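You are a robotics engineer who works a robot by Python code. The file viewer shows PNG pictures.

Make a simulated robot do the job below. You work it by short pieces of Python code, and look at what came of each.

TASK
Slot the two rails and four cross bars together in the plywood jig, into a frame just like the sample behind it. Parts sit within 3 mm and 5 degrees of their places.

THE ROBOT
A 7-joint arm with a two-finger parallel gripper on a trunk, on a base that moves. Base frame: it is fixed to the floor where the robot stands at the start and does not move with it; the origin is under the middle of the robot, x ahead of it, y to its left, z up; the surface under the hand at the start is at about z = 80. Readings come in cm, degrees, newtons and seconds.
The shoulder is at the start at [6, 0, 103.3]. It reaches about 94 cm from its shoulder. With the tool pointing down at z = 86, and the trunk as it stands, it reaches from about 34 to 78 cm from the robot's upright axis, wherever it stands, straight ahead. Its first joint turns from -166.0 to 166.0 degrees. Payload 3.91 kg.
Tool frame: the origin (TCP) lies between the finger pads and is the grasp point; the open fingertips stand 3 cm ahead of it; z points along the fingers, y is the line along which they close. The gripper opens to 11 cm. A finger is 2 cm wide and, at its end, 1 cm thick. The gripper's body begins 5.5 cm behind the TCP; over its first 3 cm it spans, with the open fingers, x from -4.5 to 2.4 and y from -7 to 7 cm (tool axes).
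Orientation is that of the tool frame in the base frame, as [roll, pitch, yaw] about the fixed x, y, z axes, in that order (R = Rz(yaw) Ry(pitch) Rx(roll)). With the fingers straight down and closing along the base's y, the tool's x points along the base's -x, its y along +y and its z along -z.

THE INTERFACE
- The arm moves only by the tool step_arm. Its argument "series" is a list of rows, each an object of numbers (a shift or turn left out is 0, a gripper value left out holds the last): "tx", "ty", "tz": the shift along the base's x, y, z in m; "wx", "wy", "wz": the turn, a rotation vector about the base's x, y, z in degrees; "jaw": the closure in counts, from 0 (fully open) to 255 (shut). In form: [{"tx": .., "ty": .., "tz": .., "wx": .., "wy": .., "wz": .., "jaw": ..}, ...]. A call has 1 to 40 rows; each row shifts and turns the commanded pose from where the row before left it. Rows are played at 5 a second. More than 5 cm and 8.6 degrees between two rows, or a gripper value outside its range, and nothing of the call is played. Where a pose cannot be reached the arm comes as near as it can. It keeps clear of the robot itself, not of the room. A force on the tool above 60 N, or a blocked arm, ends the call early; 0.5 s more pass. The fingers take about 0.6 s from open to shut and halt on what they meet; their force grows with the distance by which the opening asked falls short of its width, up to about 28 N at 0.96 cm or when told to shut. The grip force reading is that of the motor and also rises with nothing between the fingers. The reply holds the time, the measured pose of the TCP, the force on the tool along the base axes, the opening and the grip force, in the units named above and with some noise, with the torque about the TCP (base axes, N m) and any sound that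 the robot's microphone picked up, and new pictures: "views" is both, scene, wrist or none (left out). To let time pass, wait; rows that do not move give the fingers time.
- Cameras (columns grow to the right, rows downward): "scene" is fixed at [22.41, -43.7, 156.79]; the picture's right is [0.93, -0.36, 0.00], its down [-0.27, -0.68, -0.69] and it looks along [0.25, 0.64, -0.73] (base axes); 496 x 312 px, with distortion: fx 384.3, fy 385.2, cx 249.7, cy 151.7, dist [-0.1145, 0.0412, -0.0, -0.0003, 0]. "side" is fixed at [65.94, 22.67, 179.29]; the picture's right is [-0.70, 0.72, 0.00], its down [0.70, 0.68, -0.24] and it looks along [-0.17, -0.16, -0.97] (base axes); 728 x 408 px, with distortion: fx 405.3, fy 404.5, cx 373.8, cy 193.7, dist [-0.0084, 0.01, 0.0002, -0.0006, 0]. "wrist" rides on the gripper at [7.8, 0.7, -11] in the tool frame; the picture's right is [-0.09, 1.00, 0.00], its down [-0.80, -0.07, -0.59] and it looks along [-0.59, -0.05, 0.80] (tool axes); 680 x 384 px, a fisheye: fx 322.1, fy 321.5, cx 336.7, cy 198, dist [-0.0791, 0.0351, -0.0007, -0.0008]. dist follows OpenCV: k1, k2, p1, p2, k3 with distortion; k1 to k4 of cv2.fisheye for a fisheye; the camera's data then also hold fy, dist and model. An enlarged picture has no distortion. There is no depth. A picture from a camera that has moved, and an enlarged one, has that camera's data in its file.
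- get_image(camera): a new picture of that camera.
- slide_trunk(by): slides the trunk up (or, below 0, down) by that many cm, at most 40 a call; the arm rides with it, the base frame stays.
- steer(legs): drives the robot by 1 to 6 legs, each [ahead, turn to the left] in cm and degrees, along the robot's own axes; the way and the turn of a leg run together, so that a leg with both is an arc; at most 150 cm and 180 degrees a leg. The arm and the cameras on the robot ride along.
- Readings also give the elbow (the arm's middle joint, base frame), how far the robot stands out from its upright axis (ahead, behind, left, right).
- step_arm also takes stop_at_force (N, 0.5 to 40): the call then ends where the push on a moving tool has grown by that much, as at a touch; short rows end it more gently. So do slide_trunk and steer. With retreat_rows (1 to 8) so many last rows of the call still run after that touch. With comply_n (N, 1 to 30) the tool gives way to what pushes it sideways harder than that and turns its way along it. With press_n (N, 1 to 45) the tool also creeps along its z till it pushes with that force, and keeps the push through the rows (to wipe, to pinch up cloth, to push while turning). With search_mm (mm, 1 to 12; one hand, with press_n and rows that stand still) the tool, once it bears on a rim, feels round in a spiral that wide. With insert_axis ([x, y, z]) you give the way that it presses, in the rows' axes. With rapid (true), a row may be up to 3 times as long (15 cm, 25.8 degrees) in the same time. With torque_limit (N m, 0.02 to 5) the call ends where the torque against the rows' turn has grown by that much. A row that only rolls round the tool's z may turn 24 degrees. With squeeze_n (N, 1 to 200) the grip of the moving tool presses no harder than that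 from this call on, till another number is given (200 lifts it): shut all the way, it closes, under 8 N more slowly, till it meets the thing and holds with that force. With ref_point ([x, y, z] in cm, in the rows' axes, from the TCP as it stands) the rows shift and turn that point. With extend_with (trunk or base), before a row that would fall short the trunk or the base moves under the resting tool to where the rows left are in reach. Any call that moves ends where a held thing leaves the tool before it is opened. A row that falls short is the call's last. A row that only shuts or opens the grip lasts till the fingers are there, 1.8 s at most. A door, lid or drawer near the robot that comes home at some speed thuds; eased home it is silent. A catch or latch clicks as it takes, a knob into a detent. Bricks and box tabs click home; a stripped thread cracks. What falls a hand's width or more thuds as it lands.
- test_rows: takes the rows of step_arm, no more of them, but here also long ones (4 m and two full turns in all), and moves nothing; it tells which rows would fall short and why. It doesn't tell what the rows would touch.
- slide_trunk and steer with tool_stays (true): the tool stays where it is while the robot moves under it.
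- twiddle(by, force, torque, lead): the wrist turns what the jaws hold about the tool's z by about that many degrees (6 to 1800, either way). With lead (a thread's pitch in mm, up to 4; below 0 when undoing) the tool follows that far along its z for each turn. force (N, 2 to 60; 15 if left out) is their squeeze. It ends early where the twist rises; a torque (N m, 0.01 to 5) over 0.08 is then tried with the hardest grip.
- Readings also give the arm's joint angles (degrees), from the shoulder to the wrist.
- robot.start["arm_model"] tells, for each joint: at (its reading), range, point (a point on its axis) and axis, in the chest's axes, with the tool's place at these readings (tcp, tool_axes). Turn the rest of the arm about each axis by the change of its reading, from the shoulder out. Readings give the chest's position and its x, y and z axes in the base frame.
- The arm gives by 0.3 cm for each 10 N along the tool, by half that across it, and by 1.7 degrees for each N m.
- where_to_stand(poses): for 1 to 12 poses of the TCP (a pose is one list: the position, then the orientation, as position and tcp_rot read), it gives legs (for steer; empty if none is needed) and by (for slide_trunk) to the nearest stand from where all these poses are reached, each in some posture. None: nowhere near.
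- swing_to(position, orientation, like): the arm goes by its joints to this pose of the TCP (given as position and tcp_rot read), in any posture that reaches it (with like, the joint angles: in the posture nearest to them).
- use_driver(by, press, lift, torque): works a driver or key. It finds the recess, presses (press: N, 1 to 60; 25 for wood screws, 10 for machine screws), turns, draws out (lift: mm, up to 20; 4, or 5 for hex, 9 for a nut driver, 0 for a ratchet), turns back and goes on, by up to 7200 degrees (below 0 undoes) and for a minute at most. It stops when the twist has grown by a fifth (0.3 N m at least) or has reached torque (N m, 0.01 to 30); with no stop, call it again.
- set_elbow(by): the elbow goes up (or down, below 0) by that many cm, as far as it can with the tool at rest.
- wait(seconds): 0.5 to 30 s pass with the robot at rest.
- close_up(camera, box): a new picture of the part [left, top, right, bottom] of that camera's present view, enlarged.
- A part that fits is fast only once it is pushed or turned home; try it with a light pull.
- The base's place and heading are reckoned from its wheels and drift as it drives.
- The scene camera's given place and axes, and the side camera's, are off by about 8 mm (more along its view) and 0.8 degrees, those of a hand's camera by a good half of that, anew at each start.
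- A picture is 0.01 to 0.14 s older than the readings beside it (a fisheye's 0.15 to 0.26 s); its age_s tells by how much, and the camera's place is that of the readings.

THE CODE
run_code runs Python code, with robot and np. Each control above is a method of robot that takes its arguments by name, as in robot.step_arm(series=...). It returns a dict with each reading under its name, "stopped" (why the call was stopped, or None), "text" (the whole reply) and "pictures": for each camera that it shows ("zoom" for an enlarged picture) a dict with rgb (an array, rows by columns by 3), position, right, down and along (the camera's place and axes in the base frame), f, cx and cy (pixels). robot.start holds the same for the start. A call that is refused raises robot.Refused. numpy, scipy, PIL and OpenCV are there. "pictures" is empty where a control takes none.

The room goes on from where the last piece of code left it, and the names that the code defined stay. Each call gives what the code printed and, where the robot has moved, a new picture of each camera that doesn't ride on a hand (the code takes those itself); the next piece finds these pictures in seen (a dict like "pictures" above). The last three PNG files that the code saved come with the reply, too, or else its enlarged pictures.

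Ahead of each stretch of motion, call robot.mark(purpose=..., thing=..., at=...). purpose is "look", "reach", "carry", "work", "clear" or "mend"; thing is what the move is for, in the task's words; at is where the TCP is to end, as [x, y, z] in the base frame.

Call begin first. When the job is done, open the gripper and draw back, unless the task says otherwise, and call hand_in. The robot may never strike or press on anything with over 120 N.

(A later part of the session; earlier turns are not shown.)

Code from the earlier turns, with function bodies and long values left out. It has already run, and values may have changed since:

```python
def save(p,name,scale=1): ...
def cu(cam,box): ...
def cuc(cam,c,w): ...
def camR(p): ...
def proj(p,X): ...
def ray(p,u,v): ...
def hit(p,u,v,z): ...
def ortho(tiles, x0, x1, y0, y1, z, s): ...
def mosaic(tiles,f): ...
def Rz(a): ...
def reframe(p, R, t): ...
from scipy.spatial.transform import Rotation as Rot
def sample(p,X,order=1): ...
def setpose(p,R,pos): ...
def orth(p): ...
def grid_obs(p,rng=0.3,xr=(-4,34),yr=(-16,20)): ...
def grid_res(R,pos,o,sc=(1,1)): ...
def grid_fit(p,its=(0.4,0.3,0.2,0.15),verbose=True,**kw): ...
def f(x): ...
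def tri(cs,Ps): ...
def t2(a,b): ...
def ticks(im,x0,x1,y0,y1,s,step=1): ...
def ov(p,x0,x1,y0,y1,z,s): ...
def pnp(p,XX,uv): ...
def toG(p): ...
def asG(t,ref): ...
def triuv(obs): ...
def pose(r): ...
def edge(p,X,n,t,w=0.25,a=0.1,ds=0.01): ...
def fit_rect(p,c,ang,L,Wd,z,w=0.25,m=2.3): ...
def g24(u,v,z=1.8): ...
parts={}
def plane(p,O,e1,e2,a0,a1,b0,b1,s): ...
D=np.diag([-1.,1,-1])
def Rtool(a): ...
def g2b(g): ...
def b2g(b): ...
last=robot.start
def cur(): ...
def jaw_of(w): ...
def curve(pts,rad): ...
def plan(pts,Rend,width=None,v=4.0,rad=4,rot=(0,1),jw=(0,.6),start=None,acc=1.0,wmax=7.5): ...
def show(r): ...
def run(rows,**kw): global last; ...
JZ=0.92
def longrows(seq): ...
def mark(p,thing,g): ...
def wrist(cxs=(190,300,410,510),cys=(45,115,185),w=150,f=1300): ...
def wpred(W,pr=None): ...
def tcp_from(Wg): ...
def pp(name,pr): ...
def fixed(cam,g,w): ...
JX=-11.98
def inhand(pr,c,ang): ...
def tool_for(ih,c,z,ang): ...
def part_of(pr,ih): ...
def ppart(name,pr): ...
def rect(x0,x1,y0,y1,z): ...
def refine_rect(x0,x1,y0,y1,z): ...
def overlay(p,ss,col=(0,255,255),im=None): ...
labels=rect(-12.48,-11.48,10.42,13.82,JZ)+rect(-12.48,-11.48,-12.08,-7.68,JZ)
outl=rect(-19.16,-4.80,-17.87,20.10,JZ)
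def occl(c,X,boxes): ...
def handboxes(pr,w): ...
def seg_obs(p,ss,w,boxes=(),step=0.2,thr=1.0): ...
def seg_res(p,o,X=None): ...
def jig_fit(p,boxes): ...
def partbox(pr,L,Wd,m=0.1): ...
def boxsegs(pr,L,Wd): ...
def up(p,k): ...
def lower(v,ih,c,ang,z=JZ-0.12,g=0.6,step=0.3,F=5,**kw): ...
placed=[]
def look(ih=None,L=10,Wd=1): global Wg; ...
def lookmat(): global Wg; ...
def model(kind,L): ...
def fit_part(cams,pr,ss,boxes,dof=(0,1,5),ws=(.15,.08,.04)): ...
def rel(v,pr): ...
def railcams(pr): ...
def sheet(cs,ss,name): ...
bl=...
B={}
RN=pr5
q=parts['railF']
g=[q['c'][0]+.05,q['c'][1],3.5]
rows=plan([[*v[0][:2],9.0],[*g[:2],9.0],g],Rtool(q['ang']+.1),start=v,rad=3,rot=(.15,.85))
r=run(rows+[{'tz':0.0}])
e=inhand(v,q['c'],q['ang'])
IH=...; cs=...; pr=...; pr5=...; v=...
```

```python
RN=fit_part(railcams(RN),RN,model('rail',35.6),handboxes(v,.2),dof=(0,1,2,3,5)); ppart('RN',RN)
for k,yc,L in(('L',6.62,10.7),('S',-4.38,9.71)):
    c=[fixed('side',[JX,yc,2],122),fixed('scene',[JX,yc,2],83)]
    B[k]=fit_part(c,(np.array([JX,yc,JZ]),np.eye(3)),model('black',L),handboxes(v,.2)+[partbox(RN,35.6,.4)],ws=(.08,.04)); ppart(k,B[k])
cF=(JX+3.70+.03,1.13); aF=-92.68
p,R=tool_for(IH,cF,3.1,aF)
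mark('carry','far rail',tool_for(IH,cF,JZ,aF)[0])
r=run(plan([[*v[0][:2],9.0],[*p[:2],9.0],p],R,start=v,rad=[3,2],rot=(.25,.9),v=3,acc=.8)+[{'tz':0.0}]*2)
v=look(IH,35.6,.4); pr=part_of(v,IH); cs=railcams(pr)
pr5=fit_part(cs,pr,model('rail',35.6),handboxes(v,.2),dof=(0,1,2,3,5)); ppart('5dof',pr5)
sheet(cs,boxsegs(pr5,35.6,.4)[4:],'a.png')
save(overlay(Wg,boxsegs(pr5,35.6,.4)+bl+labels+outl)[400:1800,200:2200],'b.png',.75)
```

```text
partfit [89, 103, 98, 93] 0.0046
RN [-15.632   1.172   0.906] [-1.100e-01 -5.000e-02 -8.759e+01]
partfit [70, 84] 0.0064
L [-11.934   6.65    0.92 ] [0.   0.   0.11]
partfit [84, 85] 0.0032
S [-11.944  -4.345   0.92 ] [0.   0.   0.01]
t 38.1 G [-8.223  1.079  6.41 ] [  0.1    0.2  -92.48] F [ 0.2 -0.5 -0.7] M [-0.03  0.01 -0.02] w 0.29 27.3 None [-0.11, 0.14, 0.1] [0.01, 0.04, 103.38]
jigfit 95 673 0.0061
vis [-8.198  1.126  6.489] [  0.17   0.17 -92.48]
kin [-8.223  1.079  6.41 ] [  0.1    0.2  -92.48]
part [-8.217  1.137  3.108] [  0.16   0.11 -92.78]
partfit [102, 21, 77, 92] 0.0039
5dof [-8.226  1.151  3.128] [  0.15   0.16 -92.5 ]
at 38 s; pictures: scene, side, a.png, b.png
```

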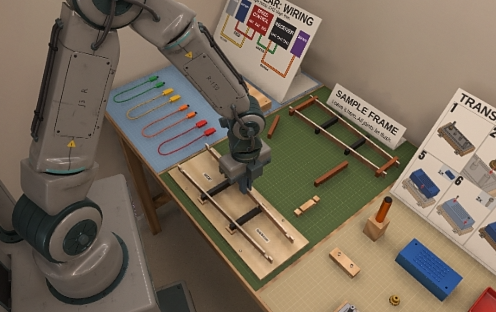

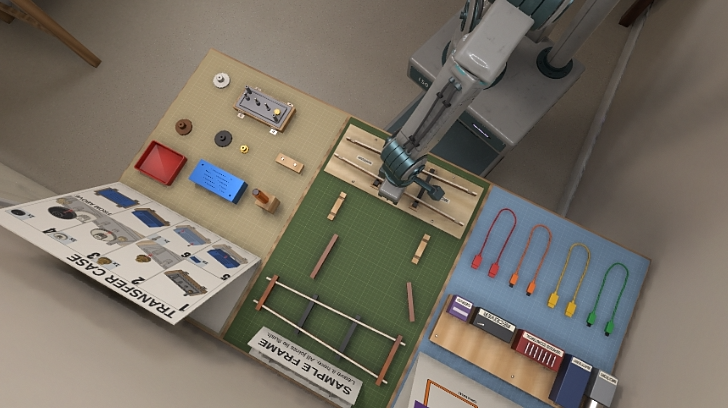

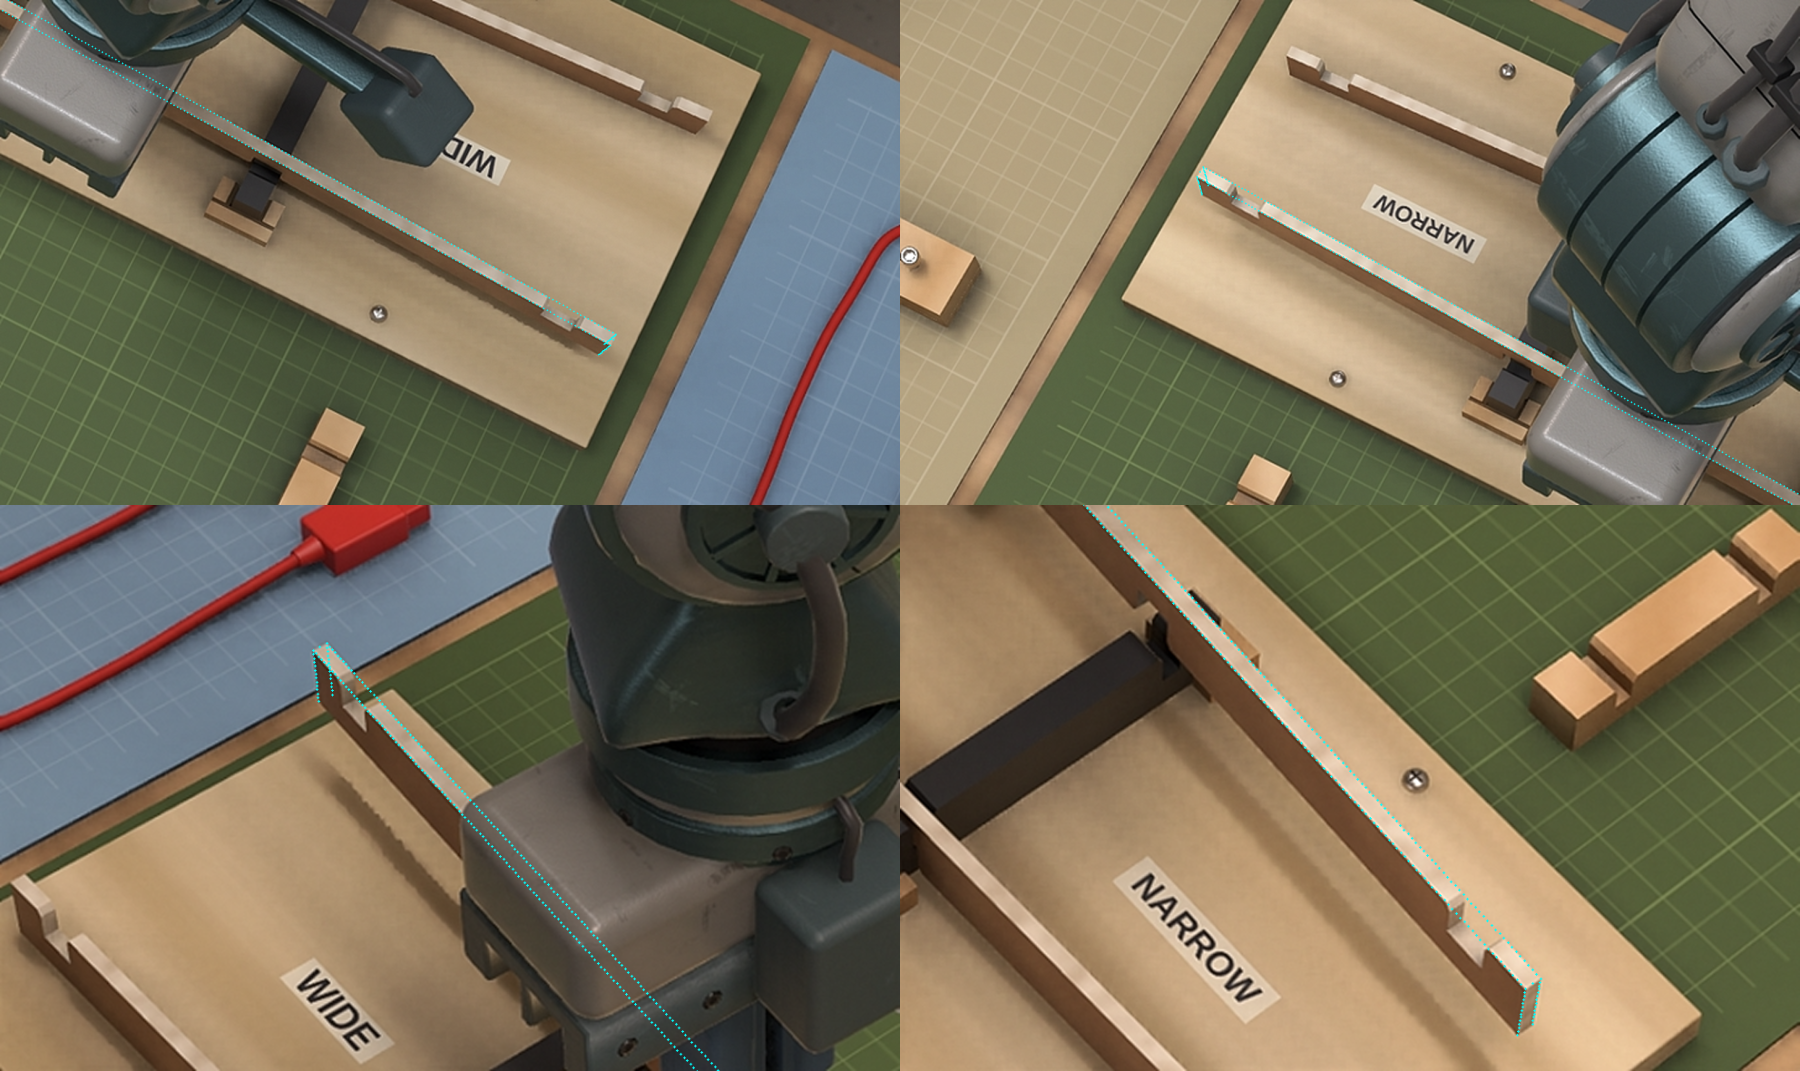

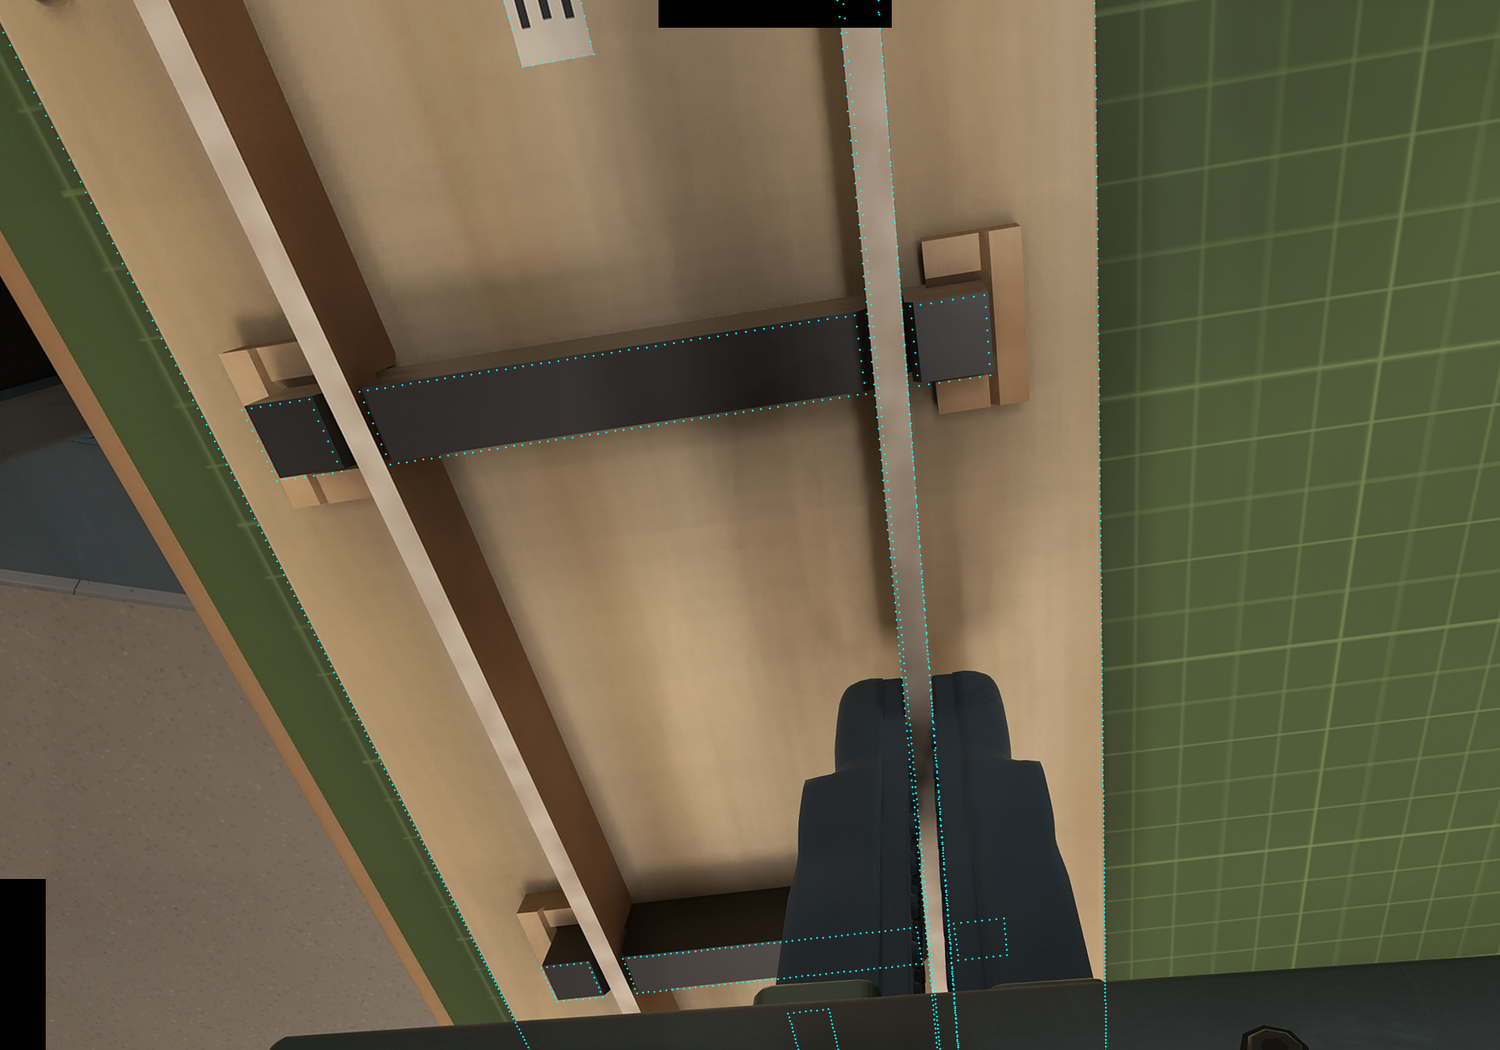

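```python
IH=rel(v,pr5)
r=lower(v,IH,(-8.26,1.14),-92.75,g=.7,step=.35,F=6)
pr=(np.array([-8.245,1.15,JZ]),Rz(np.radians(-92.65))); v=look(IH,35.6,.4); cs=railcams(pr)
pr5=fit_part(cs,part_of(v,IH),model('rail',35.6),handboxes(v,.2),dof=(0,1,2,3,5)); ppart('5dof',pr5)
sheet(cs,boxsegs(pr,35.6,.4)[4:],'a.png')
```

```text
t 40.4 G [-8.27   1.166  4.17 ] [  0.1    0.1  -92.48] F [ 0.6 -0.5  2.1] M [-0.03  0.02 -0.01] w 0.29 27.8 None [-0.11, 0.14, 0.1] [0.01, 0.04, 103.39]
jigfit 77 509 0.0063
vis [-8.273  1.177  4.291] [  0.19   0.14 -92.46]
kin [-8.27   1.166  4.17 ] [  0.1    0.1  -92.48]
part [-8.3    1.2    0.931] [  0.18   0.13 -92.48]
partfit [99, 20, 79, 93] 0.0044
5dof [-8.286  1.196  0.906] [ 1.800e-01 -1.000e-02 -9.251e+01]
at 40 s; pictures: scene, side, a.png
```

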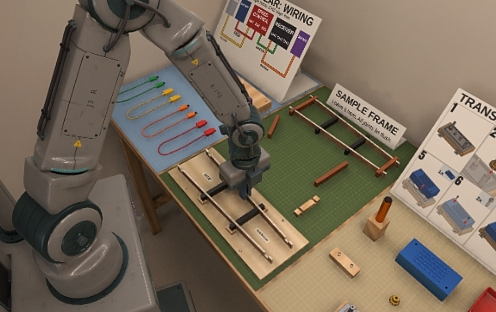

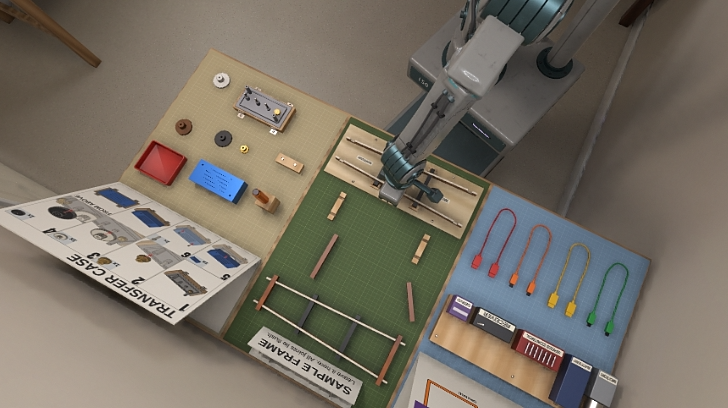

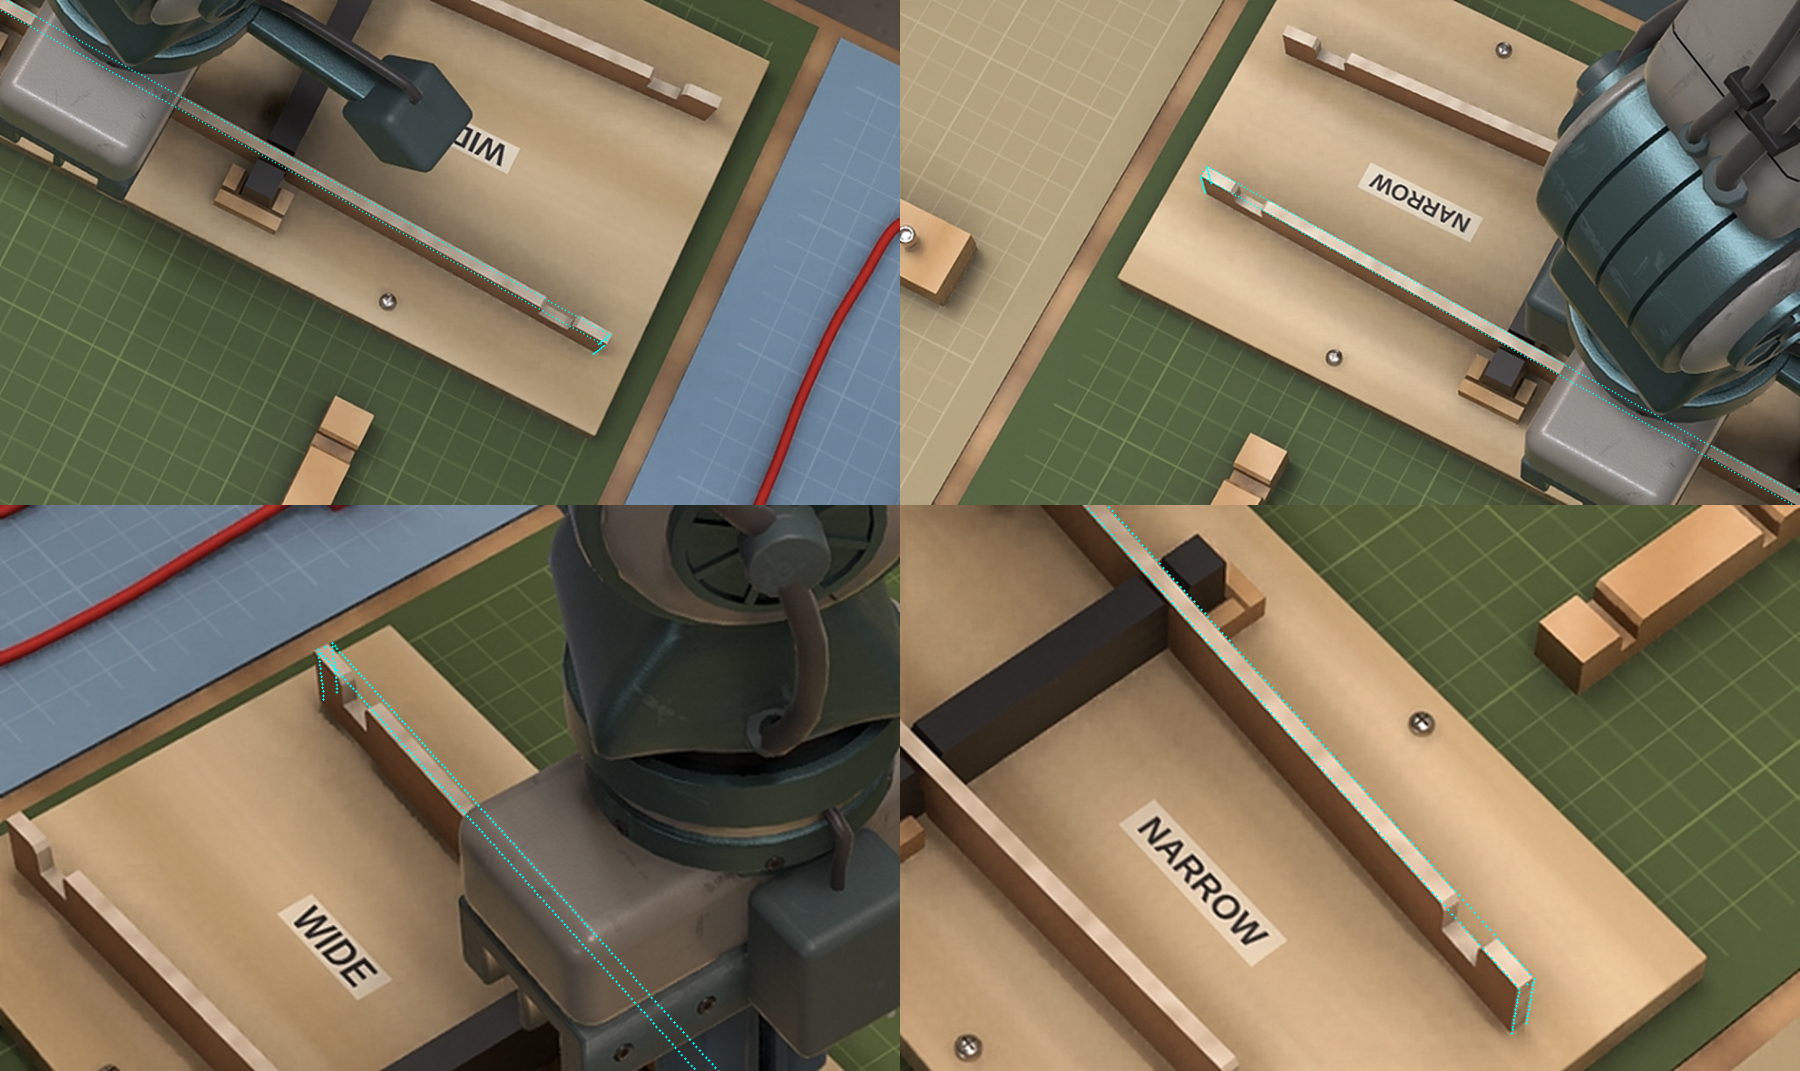

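```python
RF=pr5; placed.append(partbox(RF,35.6,.4))
mark('clear','far rail',v[0]); run([{'jaw':jaw_of(2.8)}])
q=parts['brownL']; g=[*q['c'][:2],3.5]; mark('reach','long brown cross bar',g)
rows=plan([[*v[0][:2],9.5],[*g[:2],9.5],g],Rtool(q['ang']),start=v,rad=3,rot=(.1,.87),wmax=8.3); print(len(rows))
r=run(rows+[{'tz':0.0}])
def grip_bar(q,L):
    global v,IH
    v=lookmat(); e=inhand(v,q['c'],q['ang']); print(e[0])
    if last['stopped'] is None and np.abs(e[0][:2]).max()<.3 and 3.1<e[0][2]<3.7:
        run([{'jaw':255}]); v=lookmat(); sc=fixed('scene',q['c'],83)
        a=np.radians(Rot.from_matrix(v[1]@D).as_euler('xyz',degrees=True)[2]); e=inhand(v,q['c'],q['ang'])[0]; c=v[0]+v[1]@[e[0],-.03,e[2]]; c[2]=0
        pr=fit_part([Wg,sc],(c,Rz(a)),model('brown',L),handboxes(v,.6),ws=(.1,.06,.04)); ppart('part',pr); IH=rel(v,pr); print(IH)
        bs=boxsegs(pr,L,1); save(overlay(Wg,bs)[600:1800,800:2100],'a.png',.6); save(overlay(up(sc,2.5),bs),'b.png')
grip_bar(q,11.64)
def rails():
    global RN,RF
    RN=fit_part(railcams(RN),RN,model('rail',35.6),handboxes(v,.2)+placed[4:],dof=(0,1,2,3,5)); ppart('RN',RN)
    RF=fit_part(railcams(RF),RF,model('rail',35.6),handboxes(v,.2)+placed[4:],dof=(0,1,2,3,5)); ppart('RF',RF)
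    out={}
    for k,s in(('wide',-16.016),('narrow',16.016)):
        a=RN[0]+RN[1]@[s,0,1.3]; b=RF[0]+RF[1]@[s,0,1.3]; d=b-a; out[k]=((a+b)[:2]/2,np.degrees(np.arctan2(d[1],d[0]))); print(k,out[k],np.linalg.norm(d))
    return out
E=rails()
```

```text
t 41.0 G [-8.296  1.079  4.11 ] [  0.1    0.1  -92.98] F [-0.1  0.6  0.7] M [-0.03 -0.01  0.03] w 2.77 0.0 None [-0.11, 0.14, 0.1] [0.01, 0.04, 103.38]
19
t 45.1 G [14.019 -7.211  3.29 ] [-0.3  -0.3  -1.98] F [1.1 0.7 0.3] M [-0.    0.02  0.  ] w 2.77 0.0 None [-0.11, 0.14, 0.1] [0.03, 0.04, 103.38]
711 mad 0.0072 [ 5.97 -6.59 14.93]
vis [13.861 -7.112  3.594] [-0.24 -0.27 -1.96]
kin [14.019 -7.211  3.29 ] [-0.3  -0.3  -1.98]
[-6.59035280e-02  2.30280517e-03  3.59398695e+00]
t 45.7 G [14.019 -7.211  3.3  ] [-0.3  -0.3  -1.98] F [-0.3  1.1  0. ] M [ 0.01  0.04 -0.05] w 0.92 27.8 None [-0.11, 0.14, 0.1] [0.02, 0.04, 103.38]
732 mad 0.0069 [ 6.01 -6.62 14.72]
vis [13.899 -7.143  3.385] [-0.23 -0.28 -1.98]
kin [14.019 -7.211  3.3  ] [-0.3  -0.3  -1.98]
partfit [50, 50] 0.0053
part [13.929 -7.188  0.   ] [ 0.    0.   -1.93]
(array([-0.01539093, -0.0308638 ,  3.38568689]), array([[-9.99988083e-01,  7.98127957e-04, -4.81626540e-03],
       [ 8.17060223e-04,  9.99991943e-01, -3.93021525e-03],
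       [ 4.81308978e-03, -3.93410360e-03, -9.99980678e-01]]))
partfit [141, 103, 100, 93] 0.0052
RN [-15.653   1.169   0.906] [-1.100e-01 -2.000e-02 -8.753e+01]
partfit [141, 103, 103, 93] 0.0047
RF [-8.287  1.196  0.905] [  0.18   0.   -92.5 ]
wide (array([-11.96756634,  17.18355851]), np.float64(0.17007315713944238)) 8.748488638610711
narrow (array([-11.9738167 , -14.81829586]), np.float64(0.2544261896152319)) 5.969844931797995
at 46 s; pictures: scene, side, a.png, b.png
```

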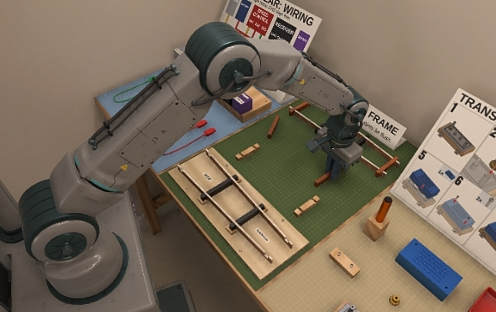

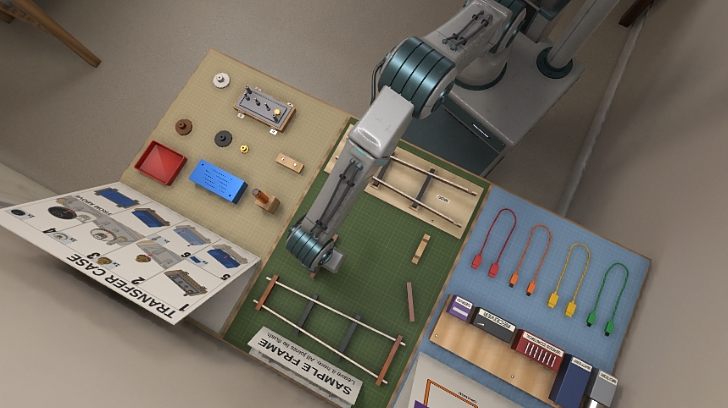

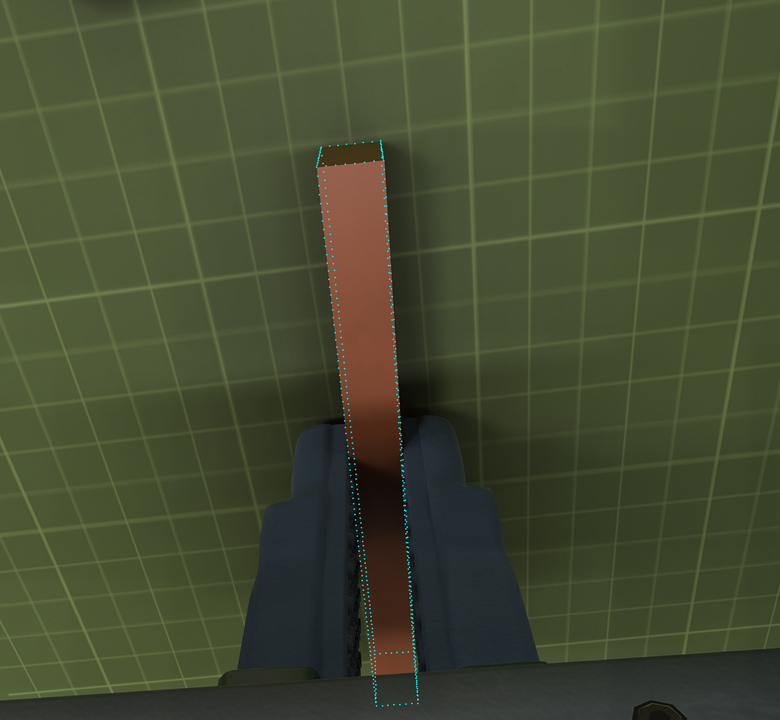

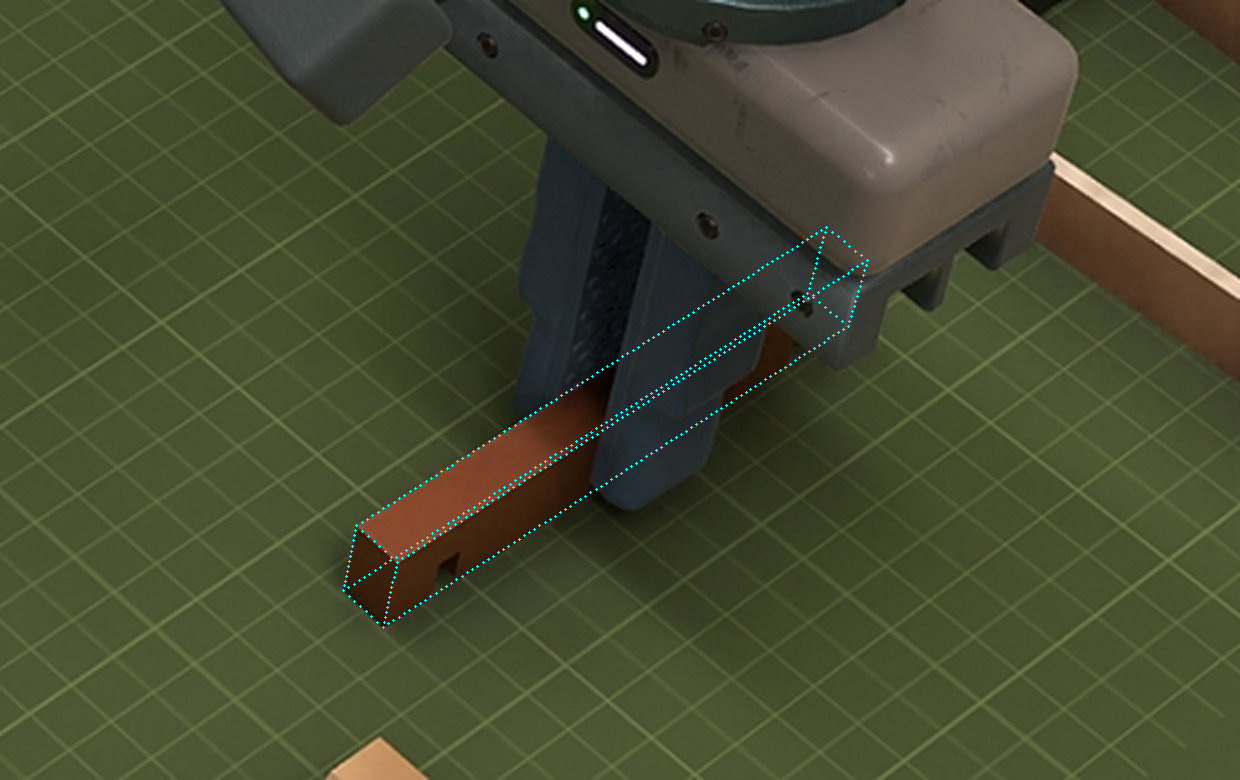

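```python
c,a=E['wide']; p,R=tool_for(IH,c,3.1,a)
mark('carry','long brown cross bar',tool_for(IH,c,JZ,a)[0])
r=run(plan([[*v[0][:2],9.5],[*p[:2],9.5],p],R,start=v,rad=[3,2.5],rot=(.15,.9))+[{'tz':0.0}]*2)
def check_bar(L):
    global v,pr,pr5
    v=look(IH,L,1); pr=part_of(v,IH); sc=fixed('scene',pr[0],83); sd=fixed('side',pr[0],122)
    pr5=fit_part([Wg,sc,sd],pr,model('brown',L),handboxes(v,.6),dof=(0,1,2,5),ws=(.1,.06,.04)); ppart('refit',pr5)
    ns=[]
    for Q in(RN,RF):
        for x0,x1 in((-17.8,-16.68),(-15.35,15.35),(16.68,17.8)): ns+=[(Q[0]+Q[1]@a,Q[0]+Q[1]@b) for a,b in rect(x0,x1,-.2,.2,1.8)]
    bs=boxsegs(pr,L,1); save(overlay(Wg,bs+ns+outl)[500:1800,700:2200],'a.png',.9); save(overlay(up(sc,2.5),bs+ns),'b.png'); save(overlay(up(sd,2),bs+ns),'c.png')
check_bar(11.64)
```

```text
t 49.2 G [-12.099  17.128   6.52 ] [ 0.1  -0.3   0.02] F [ 0.6 -0.6  0. ] M [ 0.02 -0.01 -0.02] w 0.92 28.0 None [-0.11, 0.14, 0.1] [0.01, 0.04, 103.37]
jigfit 99 80 0.0057
vis [-12.064  17.155   6.495] [-0.04 -0.26  0.  ]
kin [-12.099  17.128   6.52 ] [ 0.1  -0.3   0.02]
part [-12.034  17.122   3.11 ] [0.19 0.02 0.05]
partfit [50, 31, 37] 0.0035
refit [-12.044  17.134   3.166] [0.19 0.02 0.03]
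at 49 s; pictures: scene, side, a.png, b.png, c.png
```

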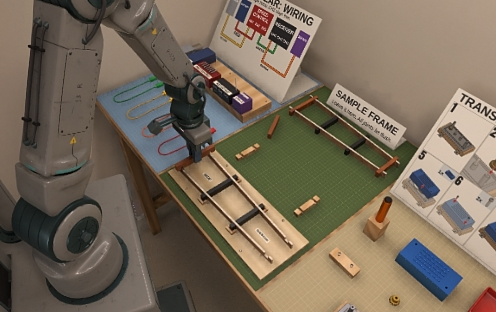

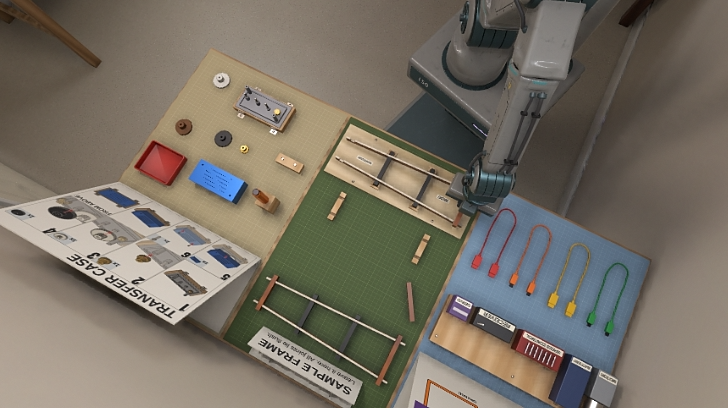

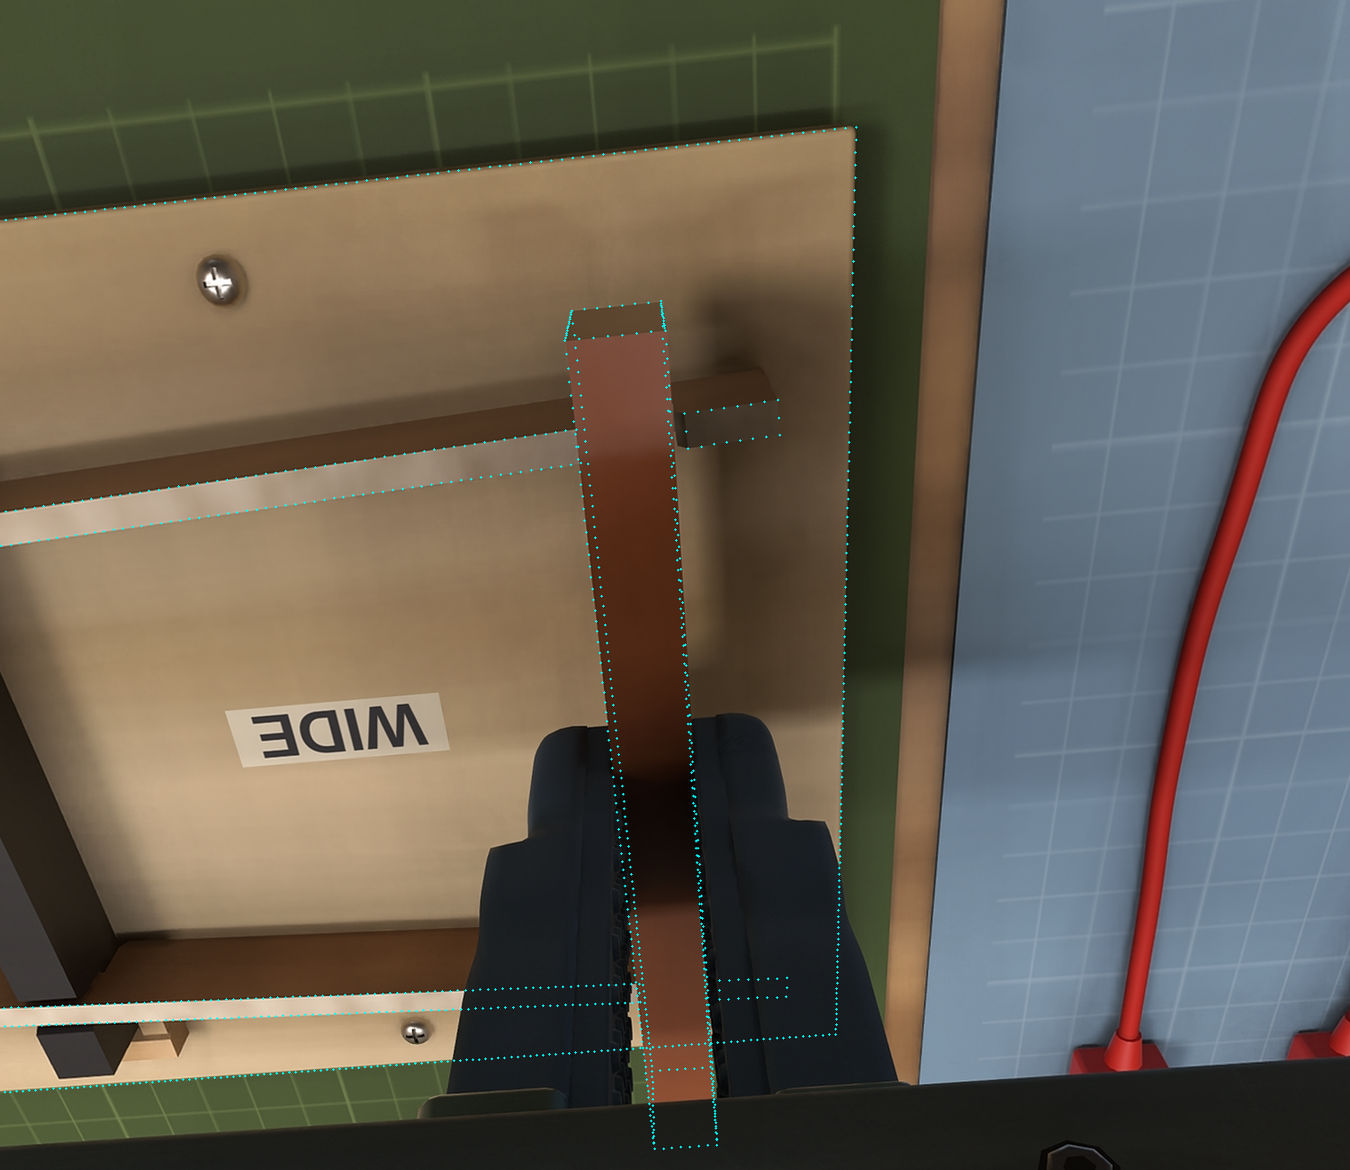

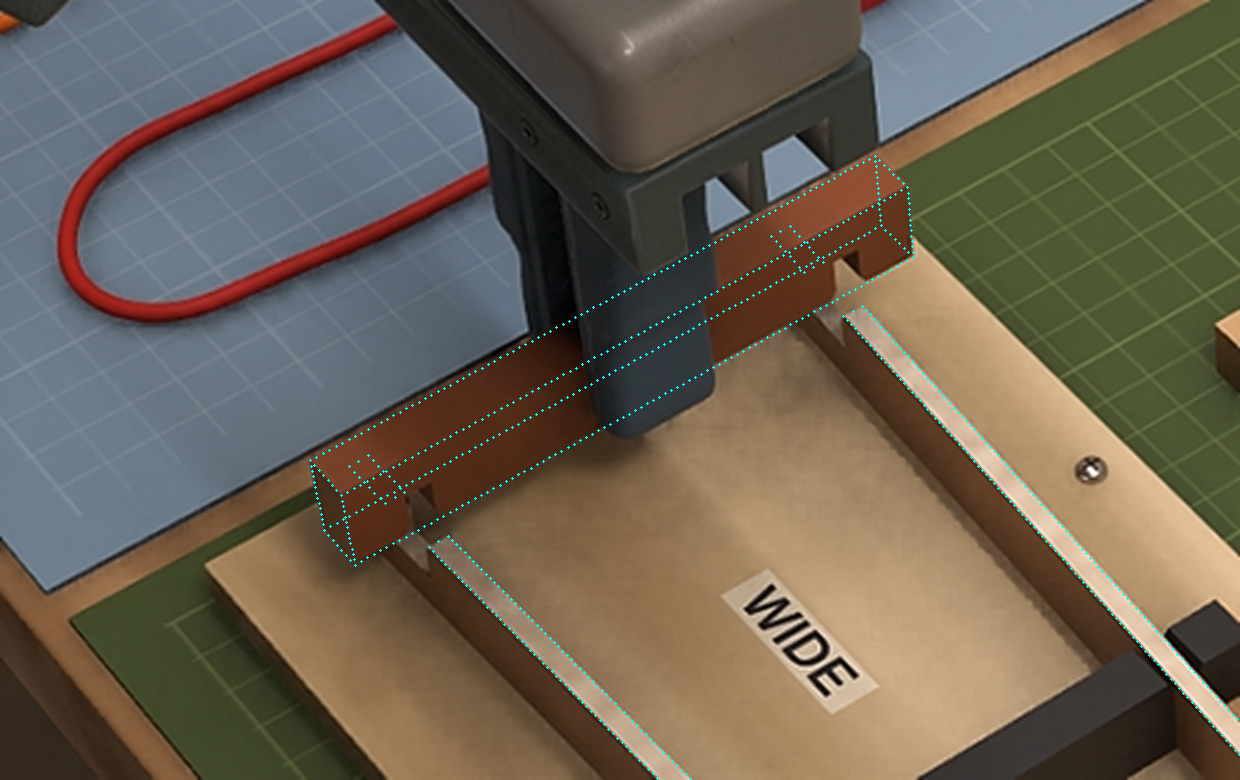

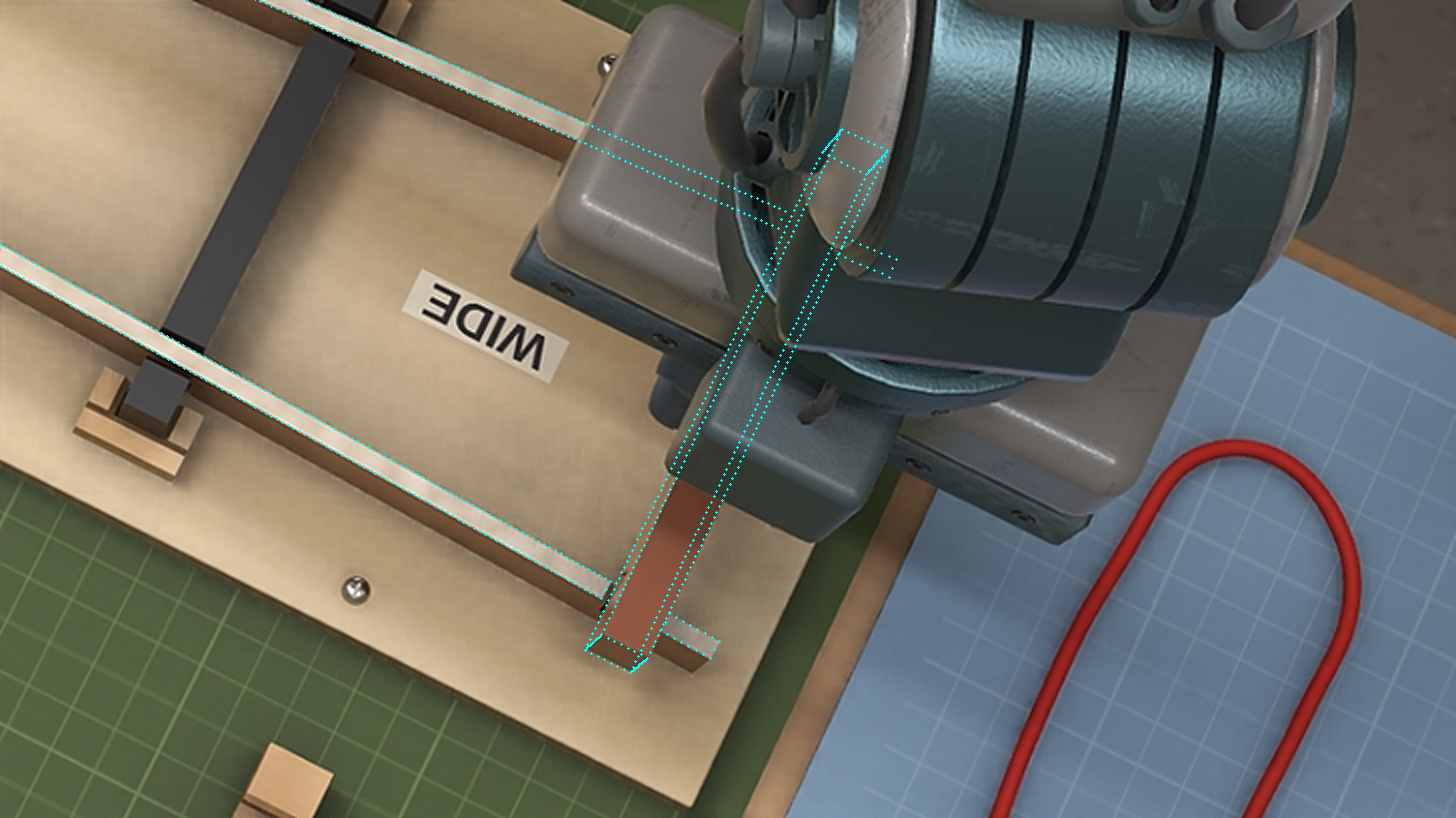

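```python
IH=rel(v,((pr[0]+pr5[0])/2,pr[1]))
r=lower(v,IH,(-11.98,17.165),0.12,g=.6,step=.3,F=6)
check_bar(11.64)
```

```text
t 51.6 G [-11.884  17.116   4.23 ] [ 0.1  -0.2   0.02] F [ 1.3 -0.4  2.8] M [0.02 0.19 0.02] w 0.92 28.3 None [-0.11, 0.14, 0.1] [0.01, 0.04, 103.37]
jigfit 91 29 0.0038
vis [-11.956  17.273   4.28 ] [-0.19 -0.11  0.02]
kin [-11.884  17.116   4.23 ] [ 0.1  -0.2   0.02]
part [-11.939  17.237   0.922] [0.03 0.16 0.06]
partfit [48, 44, 34] 0.0055
refit [-11.939  17.238   0.885] [0.03 0.16 0.01]
at 52 s; pictures: scene, side, a.png, b.png, c.png
```

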